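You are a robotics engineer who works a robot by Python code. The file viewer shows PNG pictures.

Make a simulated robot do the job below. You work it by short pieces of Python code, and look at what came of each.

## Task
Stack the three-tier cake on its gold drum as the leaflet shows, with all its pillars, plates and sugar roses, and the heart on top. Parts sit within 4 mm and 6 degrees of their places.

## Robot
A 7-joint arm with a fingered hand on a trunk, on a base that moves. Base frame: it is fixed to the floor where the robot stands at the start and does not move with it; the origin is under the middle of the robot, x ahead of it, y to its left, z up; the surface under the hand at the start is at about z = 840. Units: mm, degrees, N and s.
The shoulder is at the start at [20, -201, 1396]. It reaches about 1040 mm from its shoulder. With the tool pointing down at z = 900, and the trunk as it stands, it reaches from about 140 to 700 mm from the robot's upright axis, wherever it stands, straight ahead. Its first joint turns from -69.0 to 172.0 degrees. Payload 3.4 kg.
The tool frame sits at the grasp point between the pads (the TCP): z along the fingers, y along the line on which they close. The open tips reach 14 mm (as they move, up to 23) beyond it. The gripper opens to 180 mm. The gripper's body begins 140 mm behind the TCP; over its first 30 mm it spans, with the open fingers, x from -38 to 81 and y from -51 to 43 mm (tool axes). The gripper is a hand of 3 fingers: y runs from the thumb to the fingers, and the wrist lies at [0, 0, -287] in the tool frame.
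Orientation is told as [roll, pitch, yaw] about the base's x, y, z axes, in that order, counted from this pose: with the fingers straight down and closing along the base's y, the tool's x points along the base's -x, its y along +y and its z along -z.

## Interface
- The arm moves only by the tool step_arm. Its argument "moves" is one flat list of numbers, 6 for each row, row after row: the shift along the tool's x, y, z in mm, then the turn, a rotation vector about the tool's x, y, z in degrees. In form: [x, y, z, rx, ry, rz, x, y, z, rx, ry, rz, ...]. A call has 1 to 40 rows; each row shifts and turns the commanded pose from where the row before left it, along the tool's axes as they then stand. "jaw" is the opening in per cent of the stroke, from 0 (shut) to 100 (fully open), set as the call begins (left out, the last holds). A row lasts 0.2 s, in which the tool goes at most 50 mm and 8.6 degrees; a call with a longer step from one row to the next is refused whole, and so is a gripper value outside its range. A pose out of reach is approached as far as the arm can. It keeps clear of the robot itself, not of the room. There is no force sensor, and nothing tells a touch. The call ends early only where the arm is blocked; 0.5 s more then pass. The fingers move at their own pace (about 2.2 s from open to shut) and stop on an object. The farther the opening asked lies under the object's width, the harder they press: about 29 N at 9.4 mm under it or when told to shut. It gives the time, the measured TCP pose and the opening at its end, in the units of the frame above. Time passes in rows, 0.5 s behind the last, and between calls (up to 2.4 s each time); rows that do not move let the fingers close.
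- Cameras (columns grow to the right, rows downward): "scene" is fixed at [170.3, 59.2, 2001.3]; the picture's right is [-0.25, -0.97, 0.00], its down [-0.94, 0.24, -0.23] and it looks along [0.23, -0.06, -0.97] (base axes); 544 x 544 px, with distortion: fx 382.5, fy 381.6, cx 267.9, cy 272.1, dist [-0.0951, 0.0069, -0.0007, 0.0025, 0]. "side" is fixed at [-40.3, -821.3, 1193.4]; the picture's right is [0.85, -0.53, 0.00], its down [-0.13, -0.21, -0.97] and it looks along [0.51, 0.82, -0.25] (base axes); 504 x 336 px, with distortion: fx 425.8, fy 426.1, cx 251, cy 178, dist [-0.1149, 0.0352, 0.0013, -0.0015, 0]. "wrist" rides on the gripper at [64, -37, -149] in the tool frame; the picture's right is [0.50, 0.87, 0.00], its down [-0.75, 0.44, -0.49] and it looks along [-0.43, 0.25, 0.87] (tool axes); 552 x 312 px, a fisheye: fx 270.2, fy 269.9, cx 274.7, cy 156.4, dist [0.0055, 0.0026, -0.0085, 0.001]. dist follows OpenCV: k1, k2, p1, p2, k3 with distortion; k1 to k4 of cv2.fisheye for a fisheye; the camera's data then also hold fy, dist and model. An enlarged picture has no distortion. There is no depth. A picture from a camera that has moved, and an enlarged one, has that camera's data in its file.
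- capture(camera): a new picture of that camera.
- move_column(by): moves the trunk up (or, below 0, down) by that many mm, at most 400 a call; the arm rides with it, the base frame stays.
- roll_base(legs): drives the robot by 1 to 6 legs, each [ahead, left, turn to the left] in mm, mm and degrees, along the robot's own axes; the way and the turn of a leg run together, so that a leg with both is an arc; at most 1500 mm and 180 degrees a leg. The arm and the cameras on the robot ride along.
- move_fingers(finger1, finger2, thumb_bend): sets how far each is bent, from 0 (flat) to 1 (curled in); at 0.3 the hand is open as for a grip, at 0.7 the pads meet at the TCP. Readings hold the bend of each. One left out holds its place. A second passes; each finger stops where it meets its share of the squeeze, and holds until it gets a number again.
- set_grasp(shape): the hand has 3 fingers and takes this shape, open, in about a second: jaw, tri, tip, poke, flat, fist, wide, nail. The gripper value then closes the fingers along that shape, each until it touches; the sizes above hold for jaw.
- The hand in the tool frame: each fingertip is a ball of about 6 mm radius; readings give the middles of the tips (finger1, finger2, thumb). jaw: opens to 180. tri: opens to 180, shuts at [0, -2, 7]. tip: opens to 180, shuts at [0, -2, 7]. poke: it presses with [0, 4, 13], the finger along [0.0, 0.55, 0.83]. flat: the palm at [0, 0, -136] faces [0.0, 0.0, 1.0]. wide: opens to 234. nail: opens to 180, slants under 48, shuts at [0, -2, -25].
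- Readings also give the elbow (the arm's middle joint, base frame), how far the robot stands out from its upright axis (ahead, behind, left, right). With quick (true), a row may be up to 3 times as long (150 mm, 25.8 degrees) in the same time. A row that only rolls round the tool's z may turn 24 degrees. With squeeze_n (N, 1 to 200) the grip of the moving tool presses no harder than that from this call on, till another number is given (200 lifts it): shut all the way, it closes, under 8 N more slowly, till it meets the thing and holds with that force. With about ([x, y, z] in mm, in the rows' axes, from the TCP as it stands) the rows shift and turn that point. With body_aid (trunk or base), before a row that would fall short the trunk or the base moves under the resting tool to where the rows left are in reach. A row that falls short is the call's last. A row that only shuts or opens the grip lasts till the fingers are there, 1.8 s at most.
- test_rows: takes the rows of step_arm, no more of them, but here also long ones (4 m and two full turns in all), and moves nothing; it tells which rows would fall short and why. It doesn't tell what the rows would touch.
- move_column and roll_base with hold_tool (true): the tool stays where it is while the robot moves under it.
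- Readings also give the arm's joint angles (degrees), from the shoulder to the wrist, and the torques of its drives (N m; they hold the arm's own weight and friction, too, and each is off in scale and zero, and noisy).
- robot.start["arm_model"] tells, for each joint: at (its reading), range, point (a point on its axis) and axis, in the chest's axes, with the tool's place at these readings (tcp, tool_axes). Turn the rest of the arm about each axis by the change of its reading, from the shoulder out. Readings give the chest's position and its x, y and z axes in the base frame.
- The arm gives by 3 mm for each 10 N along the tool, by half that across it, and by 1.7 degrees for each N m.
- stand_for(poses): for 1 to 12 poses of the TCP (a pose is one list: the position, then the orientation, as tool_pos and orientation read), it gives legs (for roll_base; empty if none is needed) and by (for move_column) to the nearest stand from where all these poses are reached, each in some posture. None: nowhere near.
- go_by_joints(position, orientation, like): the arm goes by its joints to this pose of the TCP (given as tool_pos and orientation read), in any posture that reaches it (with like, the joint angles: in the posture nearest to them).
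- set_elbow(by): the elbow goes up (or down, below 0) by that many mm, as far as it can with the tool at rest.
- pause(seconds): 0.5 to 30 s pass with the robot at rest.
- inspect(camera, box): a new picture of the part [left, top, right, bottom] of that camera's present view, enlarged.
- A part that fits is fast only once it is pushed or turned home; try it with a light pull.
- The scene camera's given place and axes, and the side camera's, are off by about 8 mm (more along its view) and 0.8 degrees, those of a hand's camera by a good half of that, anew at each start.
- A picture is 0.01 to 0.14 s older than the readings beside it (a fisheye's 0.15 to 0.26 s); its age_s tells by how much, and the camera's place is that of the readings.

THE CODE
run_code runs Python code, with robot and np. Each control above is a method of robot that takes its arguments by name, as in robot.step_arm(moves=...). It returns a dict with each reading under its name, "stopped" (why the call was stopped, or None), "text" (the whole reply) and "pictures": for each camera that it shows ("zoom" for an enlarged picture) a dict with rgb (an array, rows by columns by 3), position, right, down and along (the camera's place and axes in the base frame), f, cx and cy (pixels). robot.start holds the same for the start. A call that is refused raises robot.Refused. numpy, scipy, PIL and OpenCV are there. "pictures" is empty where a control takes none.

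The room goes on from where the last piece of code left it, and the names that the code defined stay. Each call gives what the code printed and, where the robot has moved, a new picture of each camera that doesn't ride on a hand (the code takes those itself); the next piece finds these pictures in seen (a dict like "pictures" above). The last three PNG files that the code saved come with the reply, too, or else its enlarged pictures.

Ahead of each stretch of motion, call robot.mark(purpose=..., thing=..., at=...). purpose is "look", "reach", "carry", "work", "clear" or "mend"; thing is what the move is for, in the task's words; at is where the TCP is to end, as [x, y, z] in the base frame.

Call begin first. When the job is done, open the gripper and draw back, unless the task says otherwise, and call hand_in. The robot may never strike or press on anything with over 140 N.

Request:
begin()

```text
The code runs in /workdir/runs/start0.
time_s: 0.0
tool_pos: [395.8, -494.7, 1158.5]
orientation: [-0.1, 0.1, 0.0]
opening: 180.0
shape: jaw
bend: [0.3, 0.3, 0.3]
fingertips: [[82.4, 47.7, 7.2], [-83.3, 48.3, 7.0], [-0.6, -95.3, 7.2]]
joint angles: [80.5, 91.4, -71.8, 122.8, 94.6, -97.3, -58.4]
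joint torques: [9.63, 2.91, 10.26, -1.27, -0.56, -0.03, 0.05]
elbow: [43.5, -588.4, 1403.7]
trunk travel left (down, up): [-502.0, 40.0]
robot x, y, heading: [3.9, -0.7, -0.0]
stands out: [488.0, 258.0, 237.0, 666.0]
chest position: [1.3, -8.0, 1397.1]
chest axes: [[1.0, 0.0, -0.0025], [0.0, 1.0, 0.0061], [0.0025, -0.0061, 1.0]]
at 0 s; pictures: scene, side
```

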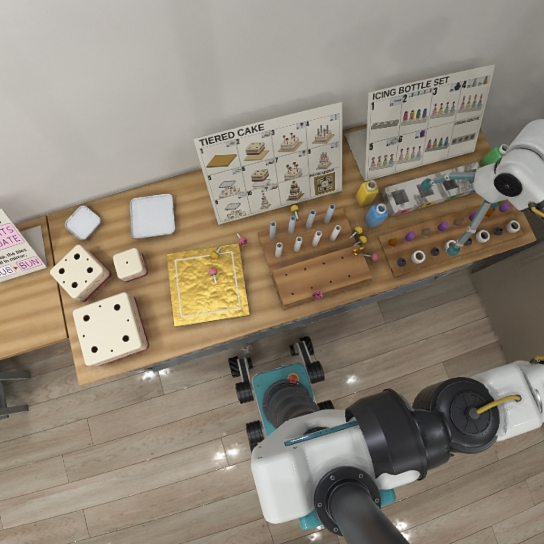

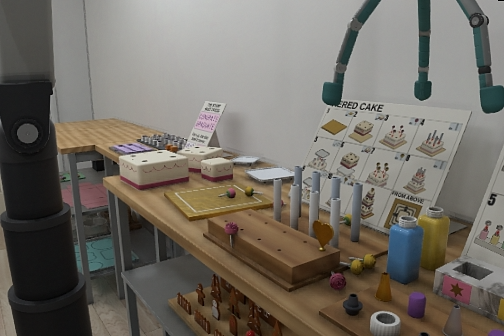

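```python
from PIL import Image
import json
print(robot.start.keys())
print(robot.start['arm_model'])
def save(p, name, s=1):
    im=Image.fromarray(p['rgb'])
    if s!=1: im=im.resize((int(im.width*s),int(im.height*s)),Image.LANCZOS)
    im.save(name)
r=robot.inspect(camera='scene',box=[190,95,350,230])
z=r['pictures']['zoom']; print({k:v for k,v in z.items() if k!='rgb'}, z['rgb'].shape)
save(z,'leaf.png')
r=robot.inspect(camera='side',box=[290,90,480,240])
save(r['pictures']['zoom'],'leaf_side.png')
```

```text
dict_keys(['stopped', 'text', 'time_s', 'tool_pos', 'orientation', 'opening', 'shape', 'bend', 'fingertips', 'joint angles', 'joint torques', 'elbow', 'trunk travel left (down, up)', 'robot x, y, heading', 'stands out', 'chest position', 'chest axes', 'pictures', 'arm_model'])
{'at': [80.46, 91.38, -71.77, 122.77, 94.58, -97.29, -58.35], 'range': [[-66.0, 170.0], [-23.0, 147.0], [-147.0, 147.0], [2.0, 144.0], [-164.0, 164.0], [-115.0, 115.0], [-172.0, 172.0]], 'point': [[18.0, -117.5, 1.3], [18.0, -192.4, 1.8], [15.3, -307.8, 2.9], [40.6, -577.8, 10.6], [153.1, -545.7, 27.5], [391.7, -475.9, 58.0], [391.9, -476.6, 3.0]], 'axis': [[0.0, -1.0, 0.0061], [-0.1643, -0.0061, -0.9864], [-0.0237, -0.9997, 0.0101], [-0.1525, 0.0136, 0.9882], [0.8436, 0.5227, 0.123], [0.5254, -0.8508, 0.012], [0.0029, -0.0123, -0.9999]], 'slides': [False, False, False, False, False, False, False], 'tcp': [392.5, -479.5, -229.2], 'tool_axes': [[-1.0, -0.0008, -0.0029], [-0.0008, 0.9999, -0.0123], [0.0029, -0.0123, -0.9999]]}
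{'position': array([ 170.3,   59.2, 2001.3]), 'right': array([-0.2489, -0.9685,  0.    ]), 'down': array([-0.9417,  0.242 , -0.2339]), 'along': array([ 0.2266, -0.0582, -0.9723]), 'f': 1268.4, 'cx': 266.0, 'cy': 643.8, 'age_s': 0.088} (544, 544, 3)
at 0 s; pictures: leaf.png, leaf_side.png
```

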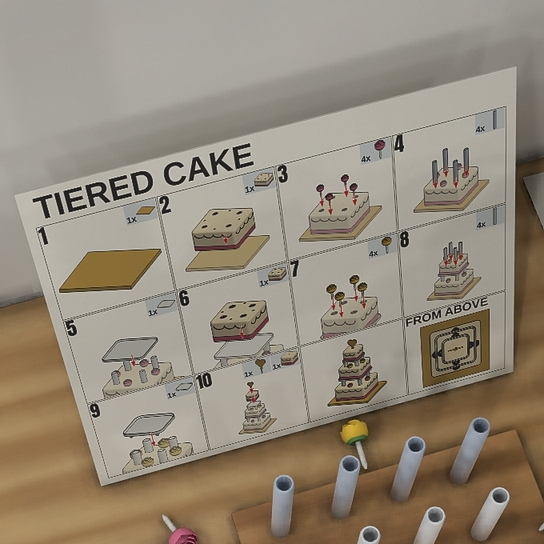

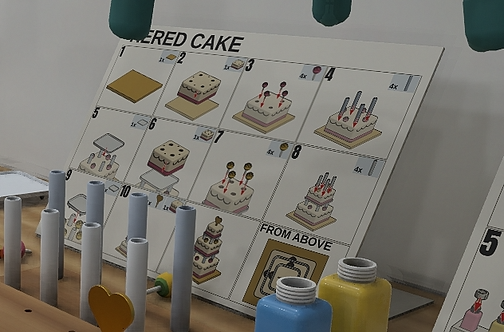

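```python
def zoom(cam,box,name=None,s=1):
    r=robot.inspect(camera=cam,box=[int(b) for b in box])
    z=r['pictures']['zoom']
    if name: save(z,name,s)
    return z
zoom('scene',[195,125,275,205],'a.png',2)
zoom('scene',[265,108,345,188],'b.png',2)
zoom('scene',[262,150,345,225],'c.png',2)
```

```text
at 0 s; pictures: a.png, b.png, c.png
```

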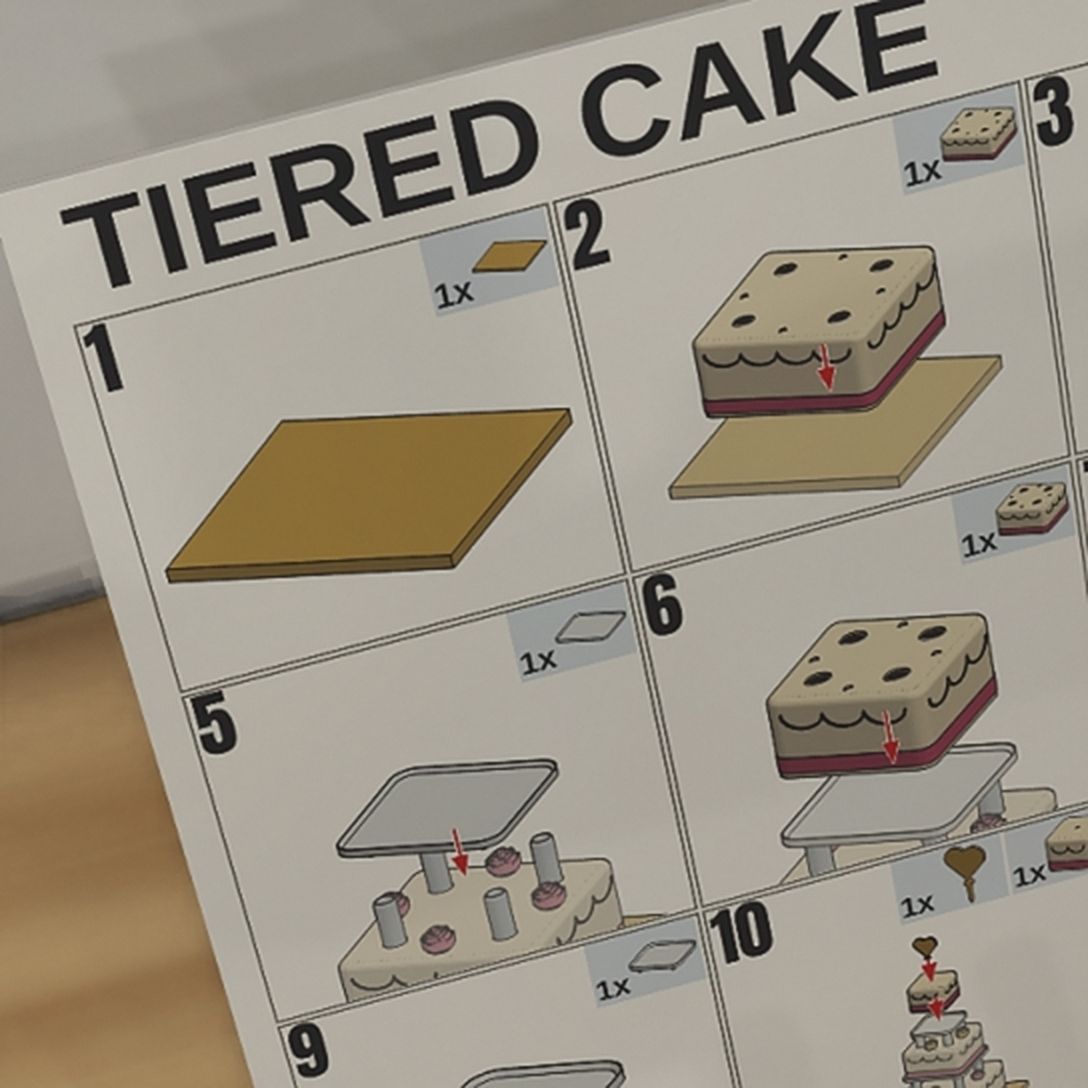

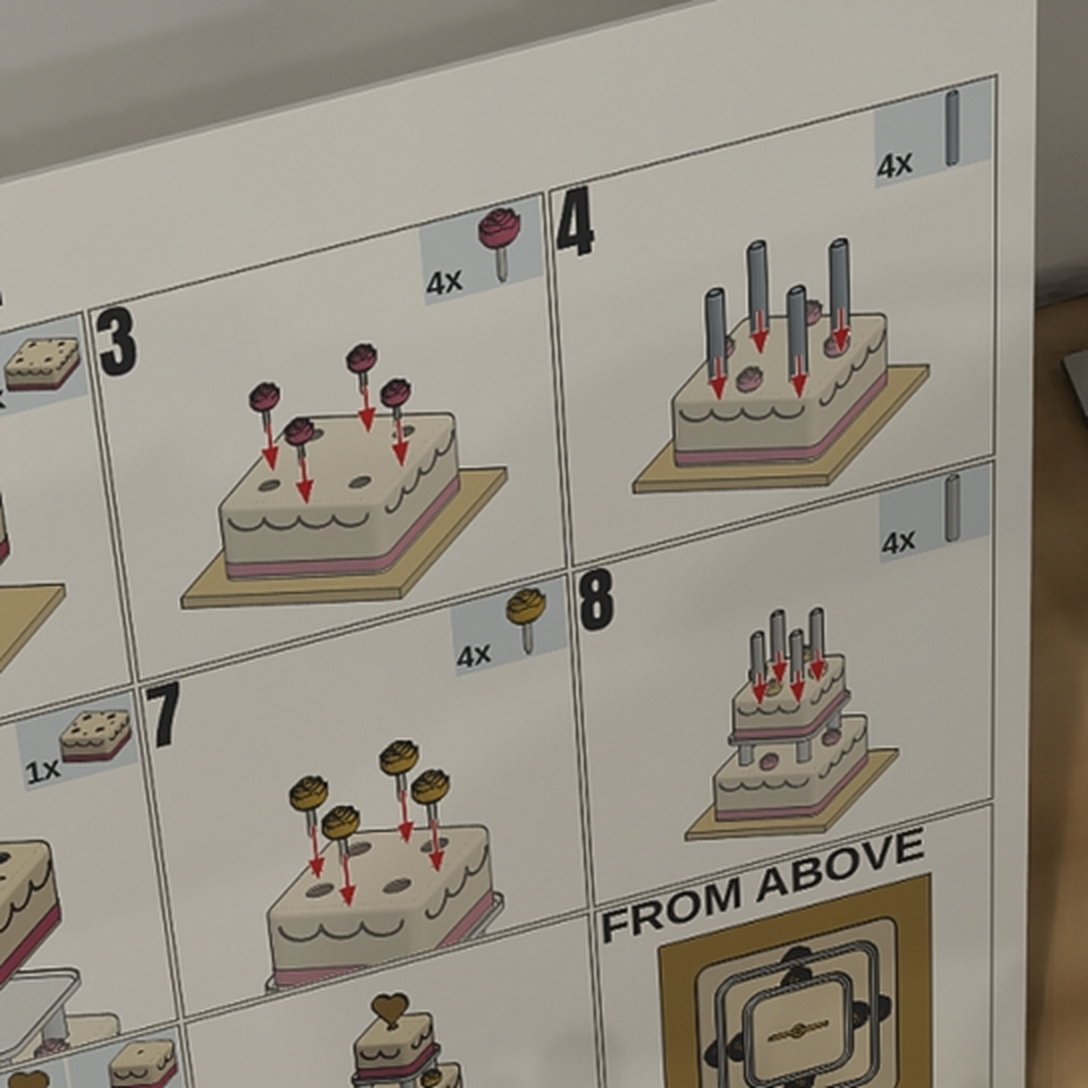

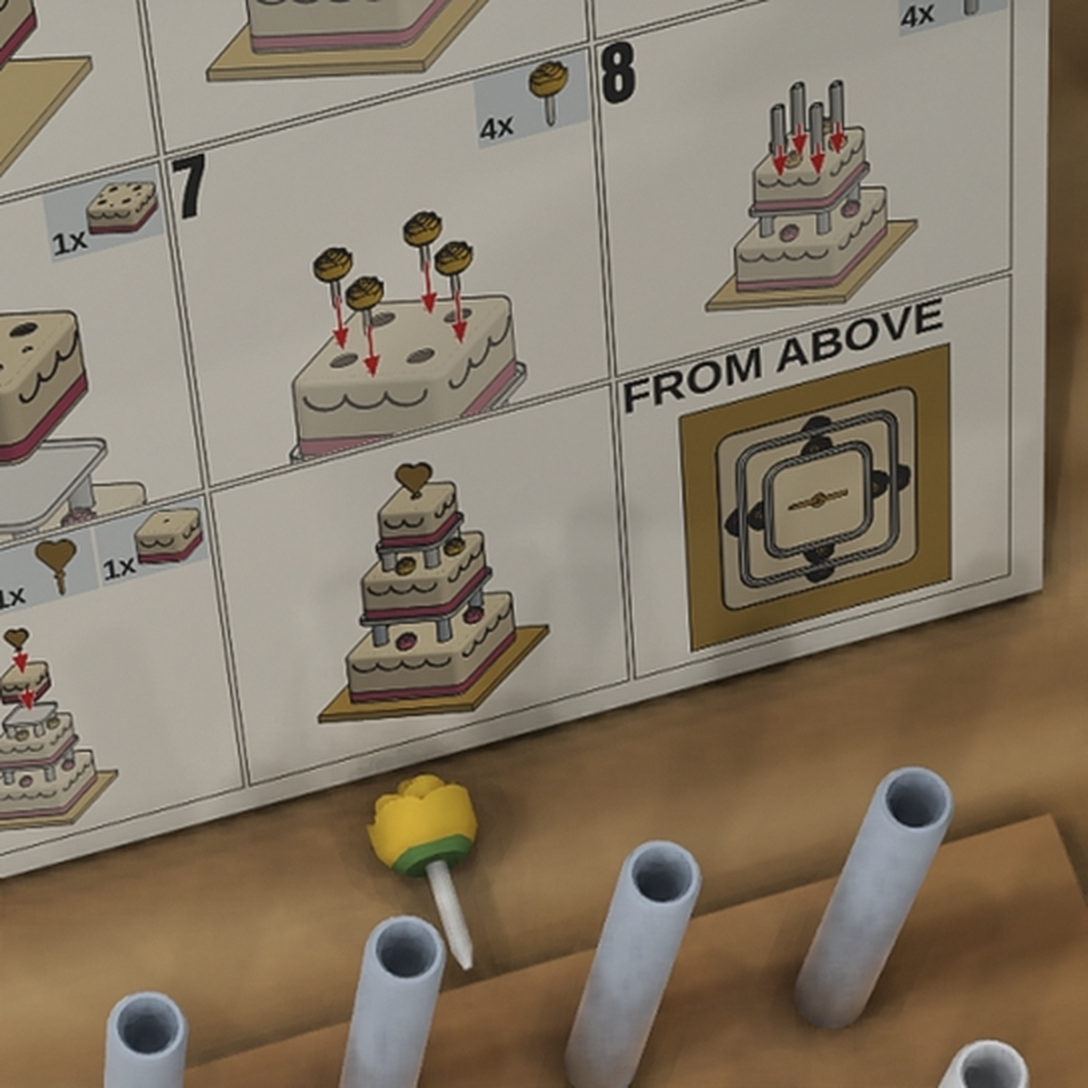

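```python
zoom('scene',[210,175,290,235],'a.png',2)
zoom('scene',[250,190,400,320],'b.png',2)
zoom('scene',[45,180,260,380],'c.png',2)
```

```text
at 0 s; pictures: a.png, b.png, c.png
```

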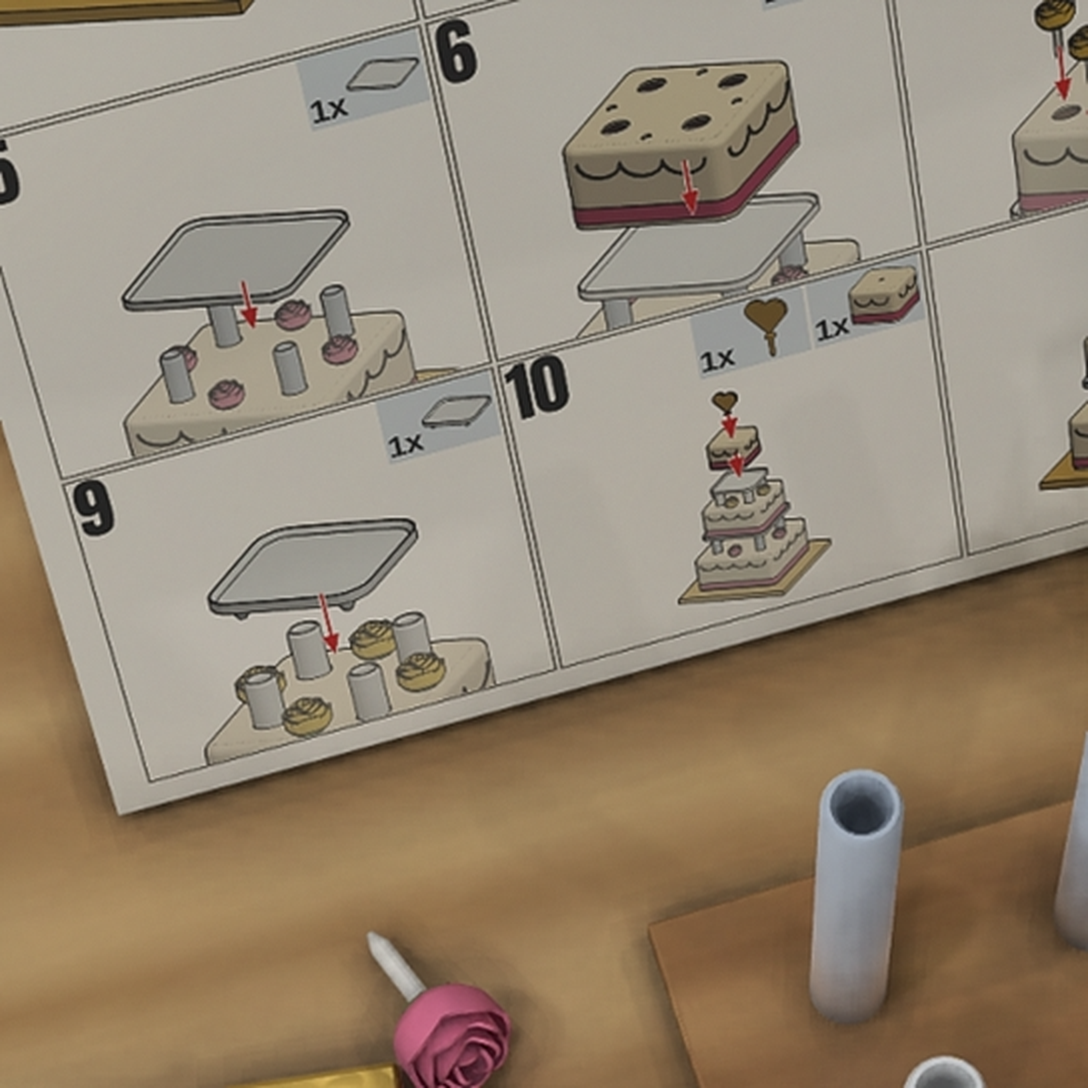

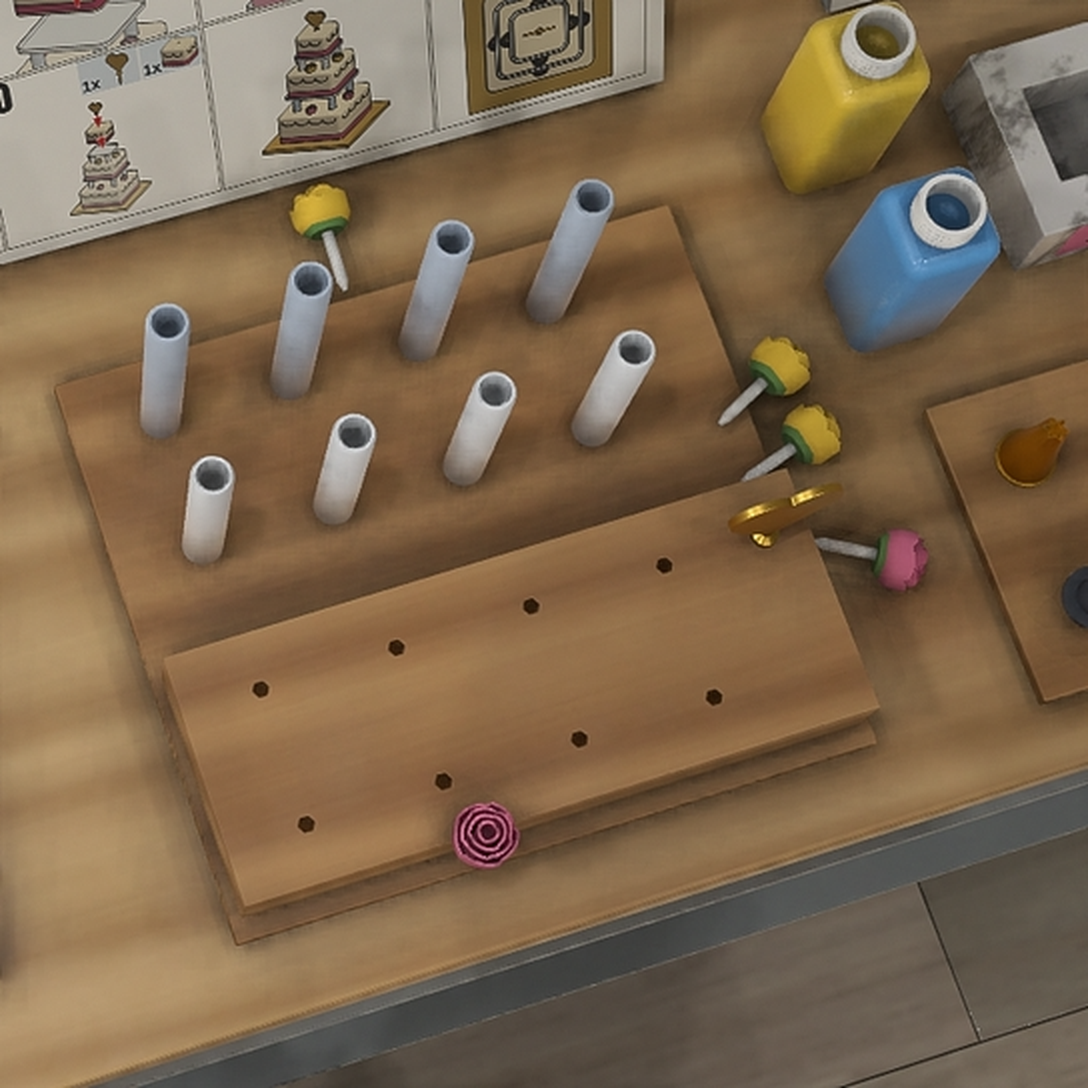

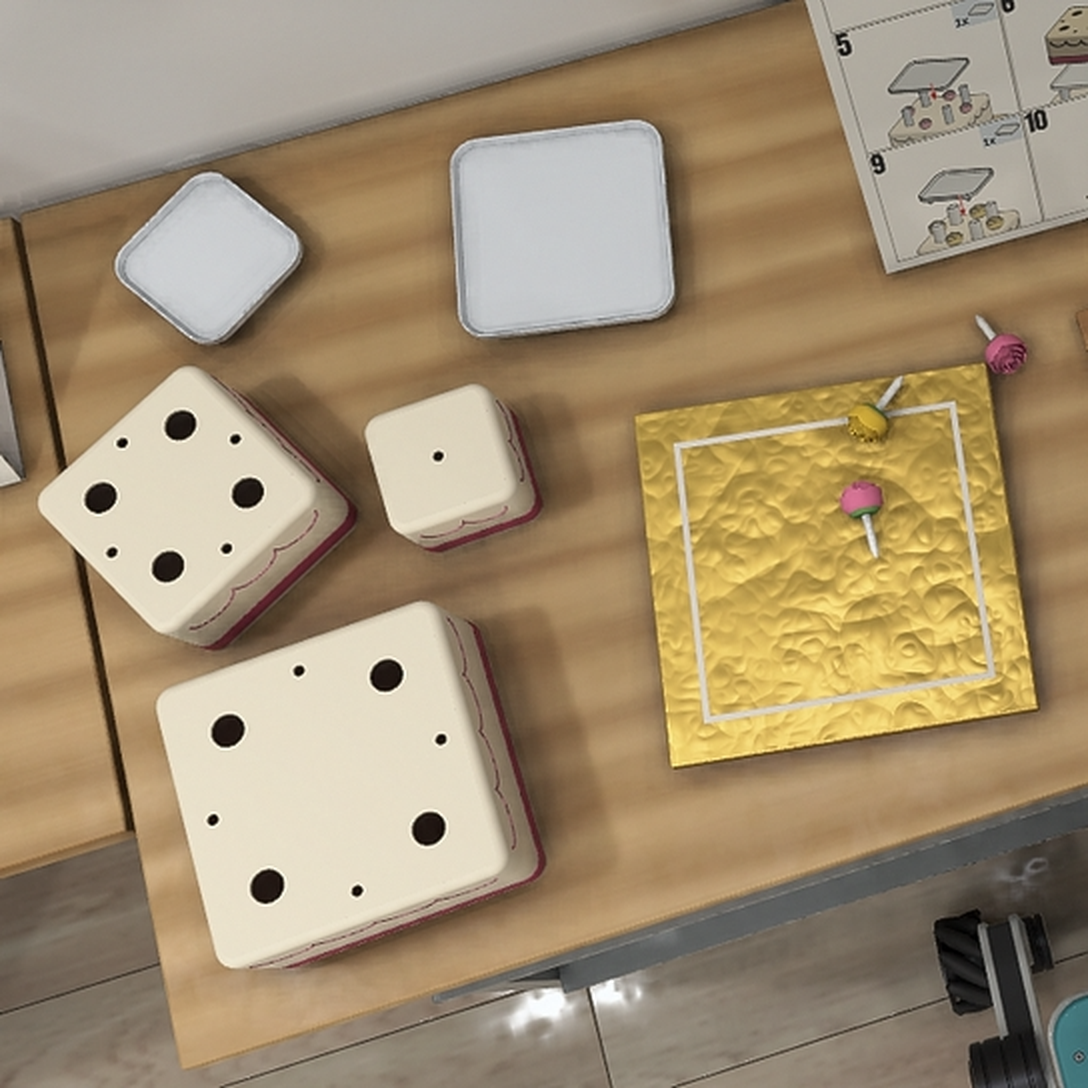

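```python
zoom('side',[190,150,400,300],'a.png',2)
zoom('side',[110,130,300,230],'b.png',2)
zoom('side',[290,200,400,300],'c.png',2)
```

```text
at 0 s; pictures: a.png, b.png, c.png
```

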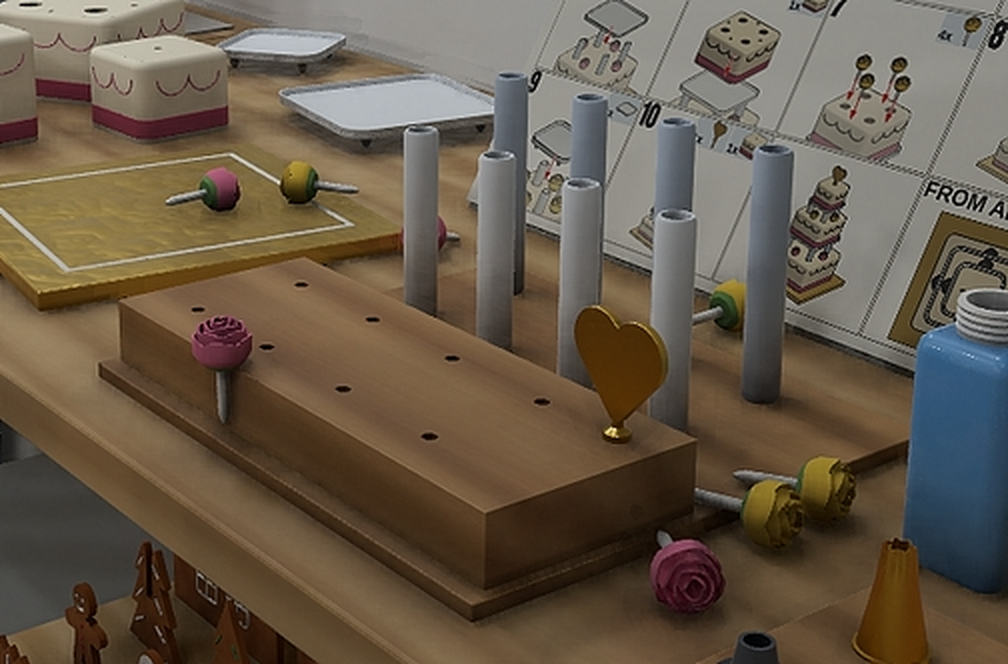

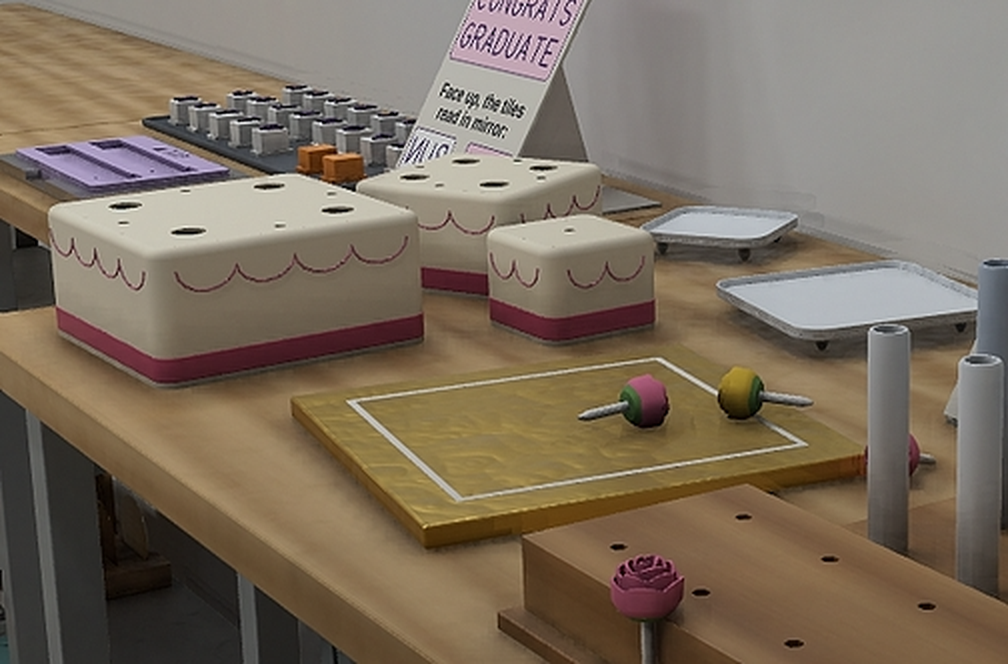

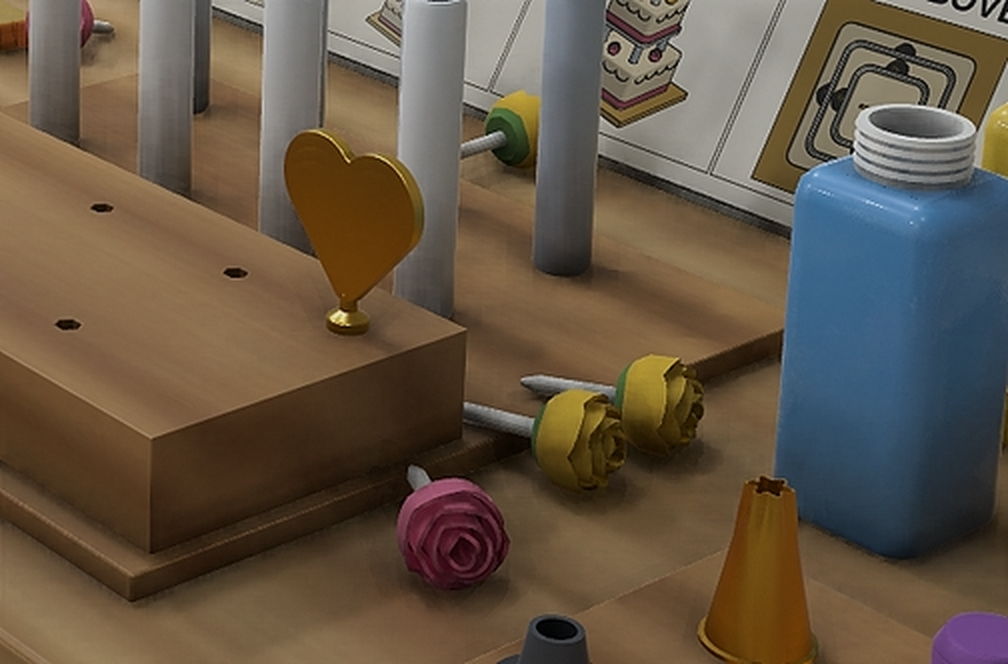

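```python
r=robot.pause(seconds=1.0)
print(r['text'])
w=robot.capture(camera='wrist')
p=w['pictures']['wrist']; print({k:v for k,v in p.items() if k!='rgb'})
save(p,'a.png',2)
zoom('scene',[160,190,400,330],'b.png',2)
zoom('side',[310,0,504,130],'c.png',2)
```

```text
time_s: 1.0
tool_pos: [395.7, -494.9, 1158.1]
orientation: [0.0, 0.1, 0.0]
opening: 180.0
shape: jaw
bend: [0.3, 0.3, 0.3]
fingertips: [[82.4, 47.7, 7.2], [-83.3, 48.3, 7.0], [-0.6, -95.3, 7.2]]
joint angles: [80.4, 91.4, -71.8, 122.7, 94.6, -97.3, -58.4]
joint torques: [9.24, 2.62, 10.2, -1.11, -0.57, -0.01, 0.06]
elbow: [43.5, -588.4, 1403.7]
trunk travel left (down, up): [-502.0, 40.0]
robot x, y, heading: [3.9, -0.7, -0.0]
stands out: [488.0, 258.0, 237.0, 666.0]
chest position: [1.3, -8.0, 1397.1]
chest axes: [[1.0, 0.0, -0.0025], [0.0, 1.0, 0.0062], [0.0025, -0.0062, 1.0]]
{'position': array([ 331. , -531.6, 1308.5]), 'right': array([-0.5003,  0.8659,  0.0029]), 'down': array([0.7546, 0.4344, 0.4916]), 'along': array([ 0.4245,  0.2482, -0.8708]), 'f': 270.2, 'cx': 274.7, 'cy': 156.4, 'fy': 269.9, 'dist': array([ 0.0055,  0.0026, -0.0085,  0.001 ]), 'model': 'fisheye', 'age_s': 0.216}
at 1 s; pictures: scene, side, a.png, b.png, c.png
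```

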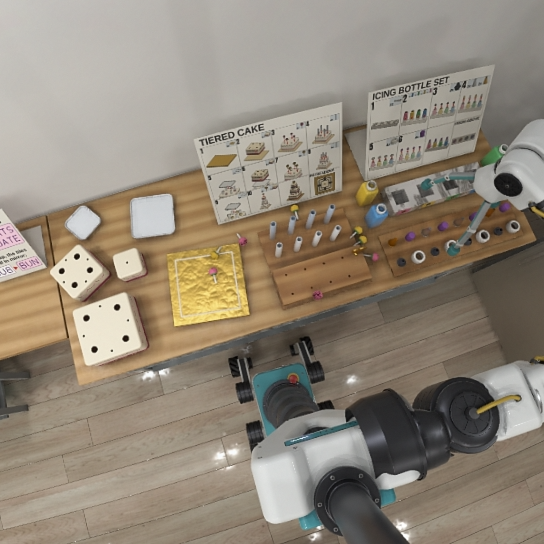

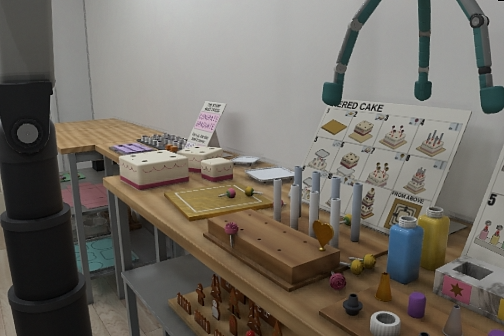

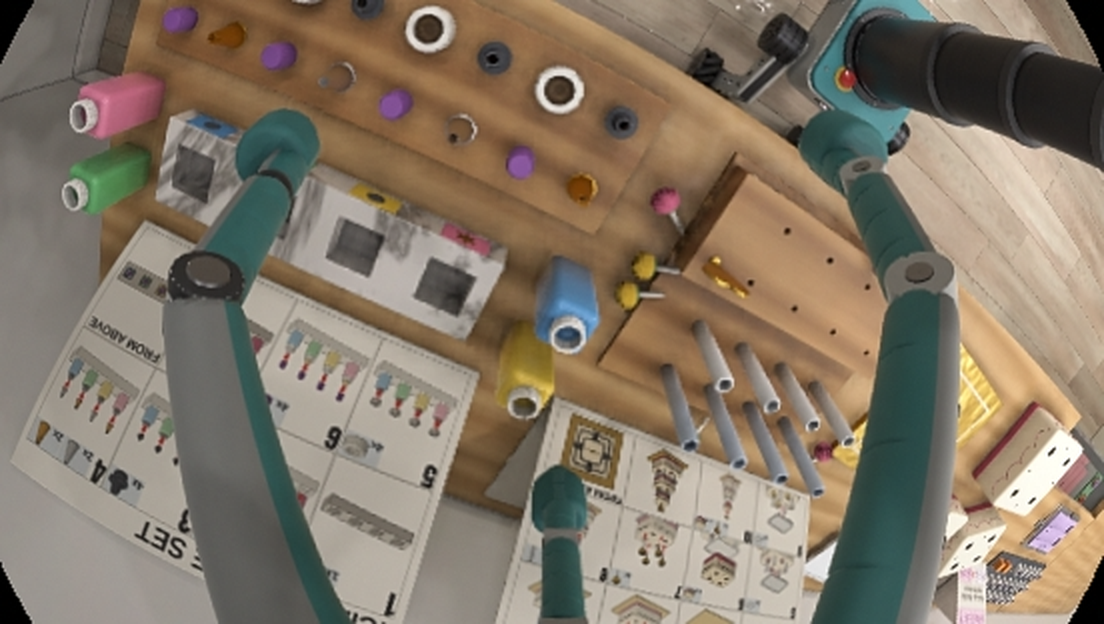

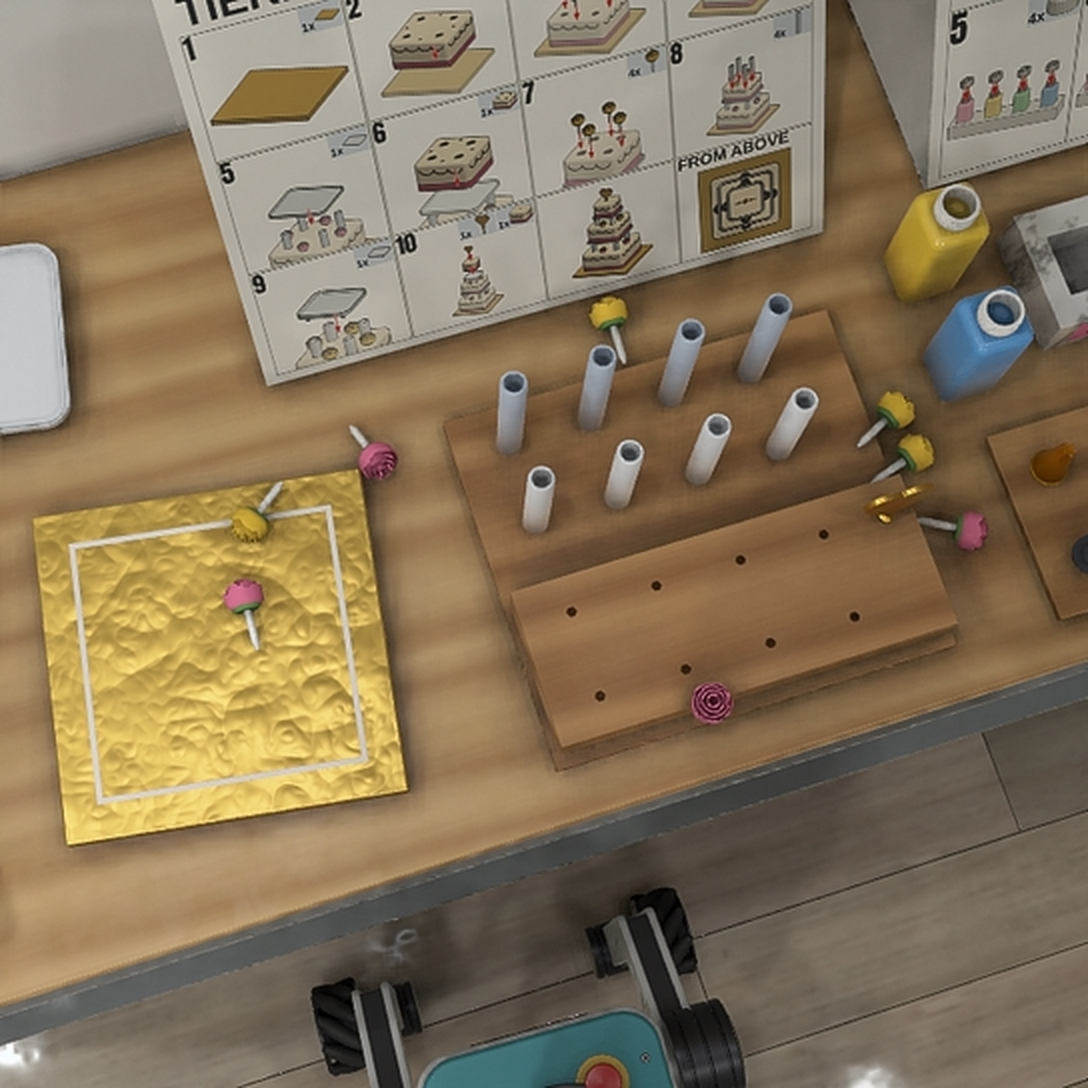

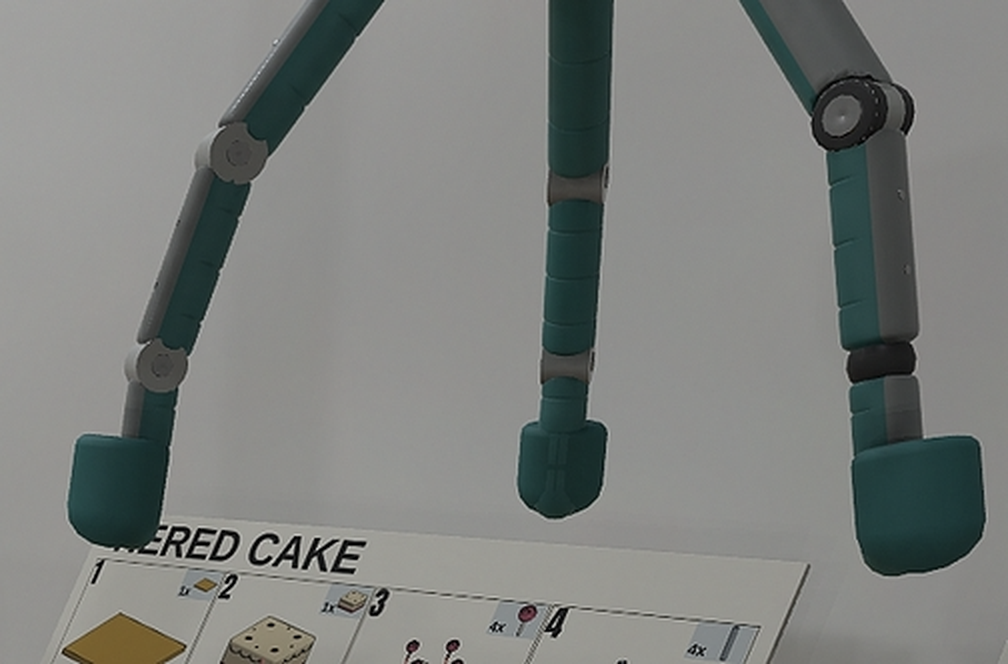

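```python
import pickle, cv2, os
from scipy.spatial.transform import Rotation as Rot
from PIL import ImageDraw
np.set_printoptions(precision=2,suppress=True,linewidth=160)
R0=np.diag([-1.,1,-1])
def R_of(ori): return Rot.from_euler('xyz',ori,degrees=True).as_matrix()@R0
def ori_of(R): return Rot.from_matrix(R@R0.T).as_euler('xyz',degrees=True)
LAST={'r':r}
PICS={}
def Z(cam,box,key=None,name=None,s=2):
    rr=robot.inspect(camera=cam,box=[int(round(b)) for b in box])
    z=dict(rr['pictures']['zoom']); z['cam']=cam
    st=LAST['r']; z['tp']=np.array(st['tool_pos']); z['tR']=R_of(st['orientation']); z['tips']=np.array(st['fingertips'])
    if key: PICS[key]=z
    if name: save(z,name,s)
    return z,rr
z,rr=Z('side',[312,50,392,115],'s_t1','a.png')
print(rr['text']); print(rr.keys())
z,rr=Z('side',[400,50,504,125],'s_t2','b.png')
z,rr=Z('scene',[410,130,530,270],'c_t','c.png')
```

```text
4.89 times; it has an f, cx and cy of its own
dict_keys(['stopped', 'text', '4.89 times; it has an f, cx and cy of its own', 'pictures'])
at 1 s; pictures: a.png, b.png, c.png
```

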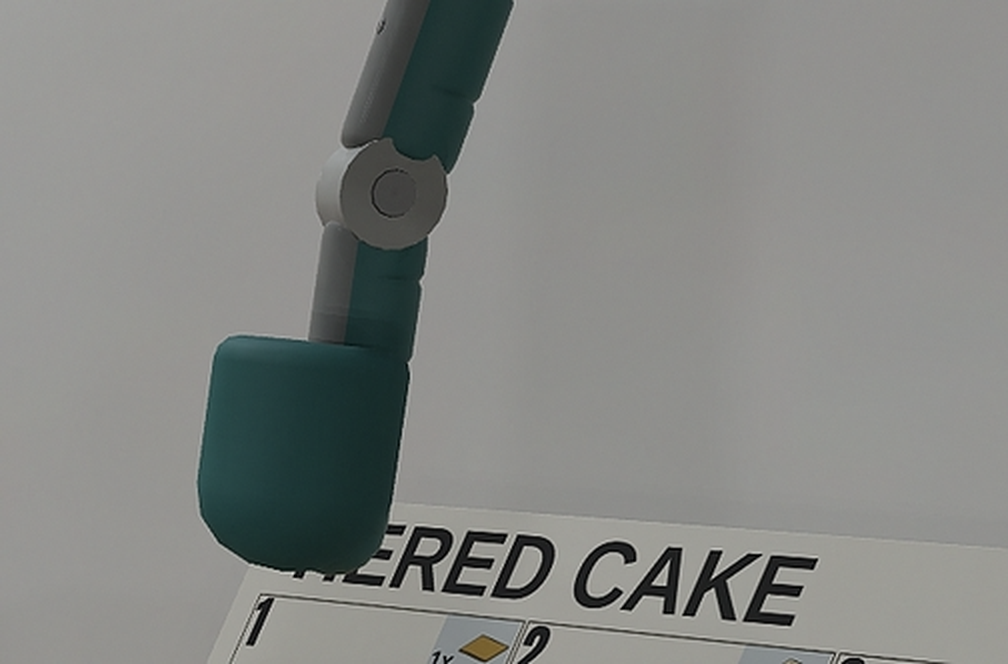

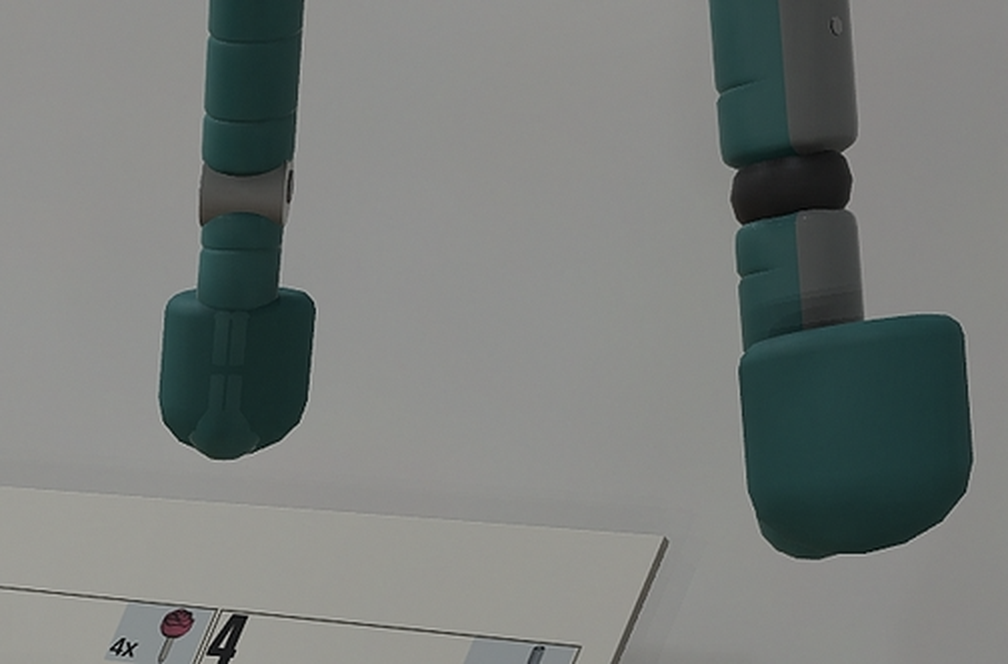

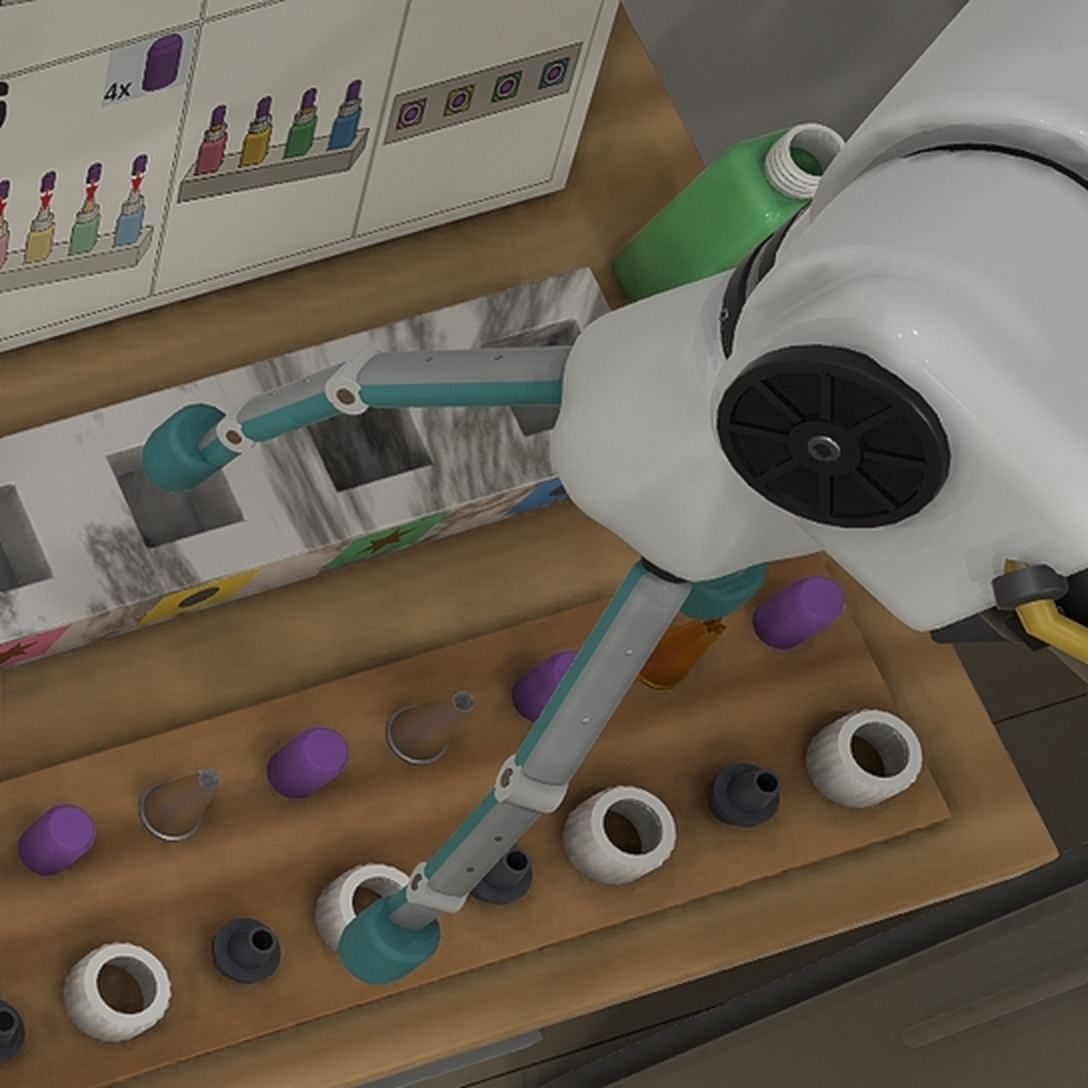

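```python
CAL={'scene':np.zeros(6),'side':np.zeros(6),'wrist':np.zeros(6)}
RAW={'scene':dict(fx=382.5,fy=381.6,cx=267.9,cy=272.1,dist=np.array([-0.0951,0.0069,-0.0007,0.0025,0]),W=544,H=544),
     'side':dict(fx=425.8,fy=426.1,cx=251,cy=178,dist=np.array([-0.1149,0.0352,0.0013,-0.0015,0]),W=504,H=336),
     'wrist':dict(fx=270.2,fy=269.9,cx=274.7,cy=156.4,dist=np.array([0.0055,0.0026,-0.0085,0.001]),W=552,H=312)}
def campose(z,cal=None):
    c=(cal or CAL)[z['cam']]
    Rc=np.array([z['right'],z['down'],z['along']]).T
    U,_,Vt=np.linalg.svd(Rc); Rc=U@Vt
    if z['cam']=='wrist':
        tR=z['tR']
        return np.array(z['position'])+tR@c[:3], tR@Rot.from_rotvec(np.radians(c[3:])).as_matrix()@tR.T@Rc
    return np.array(z['position'])+c[:3], Rot.from_rotvec(np.radians(c[3:])).as_matrix()@Rc
def ray(z,u,v,cal=None):
    o,Rc=campose(z,cal); d=Rc@np.array([(u-z['cx'])/z['f'],(v-z['cy'])/z['f'],1.]); return o,d/np.linalg.norm(d)
def proj(z,P,cal=None):
    o,Rc=campose(z,cal); q=(np.atleast_2d(np.array(P,float))-o)@Rc
    uv=np.c_[q[:,0]/q[:,2]*z['f']+z['cx'],q[:,1]/q[:,2]*z['f']+z['cy']]
    return uv[0] if np.ndim(P)==1 else uv
def onz(z,u,v,h):
    o,d=ray(z,u,v); return o+d*(h-o[2])/d[2]
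def tri(*obs):
    A=np.zeros((3,3));b=np.zeros(3);rs=[ray(*o) for o in obs]
    for o,d in rs:
        M=np.eye(3)-np.outer(d,d);A+=M;b+=M@o
    P=np.linalg.solve(A,b)
    return P,[float(np.linalg.norm(np.cross(P-o,d))) for o,d in rs]
BASEP={k:dict(robot.start['pictures'][k],cam=k) for k in ('scene','side')}
WM=None
def wrist_nominal():
    st=LAST['r'];tp=np.array(st['tool_pos']);tR=R_of(st['orientation'])
    return dict(cam='wrist',position=tp+tR@WM[0],right=tR@WM[1][:,0],down=tR@WM[1][:,1],along=tR@WM[1][:,2],tR=tR,tp=tp)
_t=R_of(r['orientation']); WM=(_t.T@(p['position']-np.array(r['tool_pos'])),_t.T@np.array([p['right'],p['down'],p['along']]).T); print(WM)
def rawproj(cam,P):
    z=wrist_nominal() if cam=='wrist' else BASEP[cam]
    o,Rc=campose(z); q=(np.array(P,float)-o)@Rc; k=RAW[cam]
    if cam=='wrist':
        rr=np.hypot(q[0],q[1]); th=np.arctan2(rr,q[2]); d=k['dist']; td=th*(1+d[0]*th**2+d[1]*th**4+d[2]*th**6+d[3]*th**8)
        return np.array([k['cx']+k['fx']*td*q[0]/rr,k['cy']+k['fy']*td*q[1]/rr])
    K=np.array([[k['fx'],0,k['cx']],[0,k['fy'],k['cy']],[0,0,1]])
    return cv2.projectPoints(q.reshape(1,1,3),np.zeros(3),np.zeros(3),K,k['dist'])[0].ravel()
def Zat(cam,P,mag=6,key=None,name=None,s=2):
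    u,v=rawproj(cam,P);k=RAW[cam];w=k['W']/mag;h=k['H']/mag
    l=min(max(u-w/2,0),k['W']-w);t=min(max(v-h/2,0),k['H']-h)
    return Z(cam,[l,t,l+w,t+h],key,name,s)[0]
z1,_=Z('wrist',[290,70,450,250],'w0_rack','a.png'); print({k:v for k,v in z1.items() if k not in('rgb',)})
z2,_=Z('wrist',[250,220,310,280],'w0_f','b.png')
z3,_=Z('wrist',[100,40,180,120],'w0_th','c.png')
```

```text
(array([  64.96,  -36.7 , -150.29]), array([[ 0.5 , -0.75, -0.43],
       [ 0.87,  0.43,  0.25],
       [-0.  , -0.49,  0.87]]))
{'position': array([ 331. , -531.6, 1308.5]), 'right': array([-0.5 ,  0.87,  0.  ]), 'down': array([0.75, 0.43, 0.49]), 'along': array([ 0.42,  0.25, -0.87]), 'f': 677.9, 'cx': -12.8, 'cy': 263.7, 'age_s': 0.216, 'cam': 'wrist', 'tp': array([ 395.7, -494.9, 1158.1]), 'tR': array([[-1.,  0., -0.],
       [ 0.,  1.,  0.],
       [ 0.,  0., -1.]]), 'tips': array([[ 82.4,  47.7,   7.2],
       [-83.3,  48.3,   7. ],
       [ -0.6, -95.3,   7.2]])}
at 1 s; pictures: a.png, b.png, c.png
```

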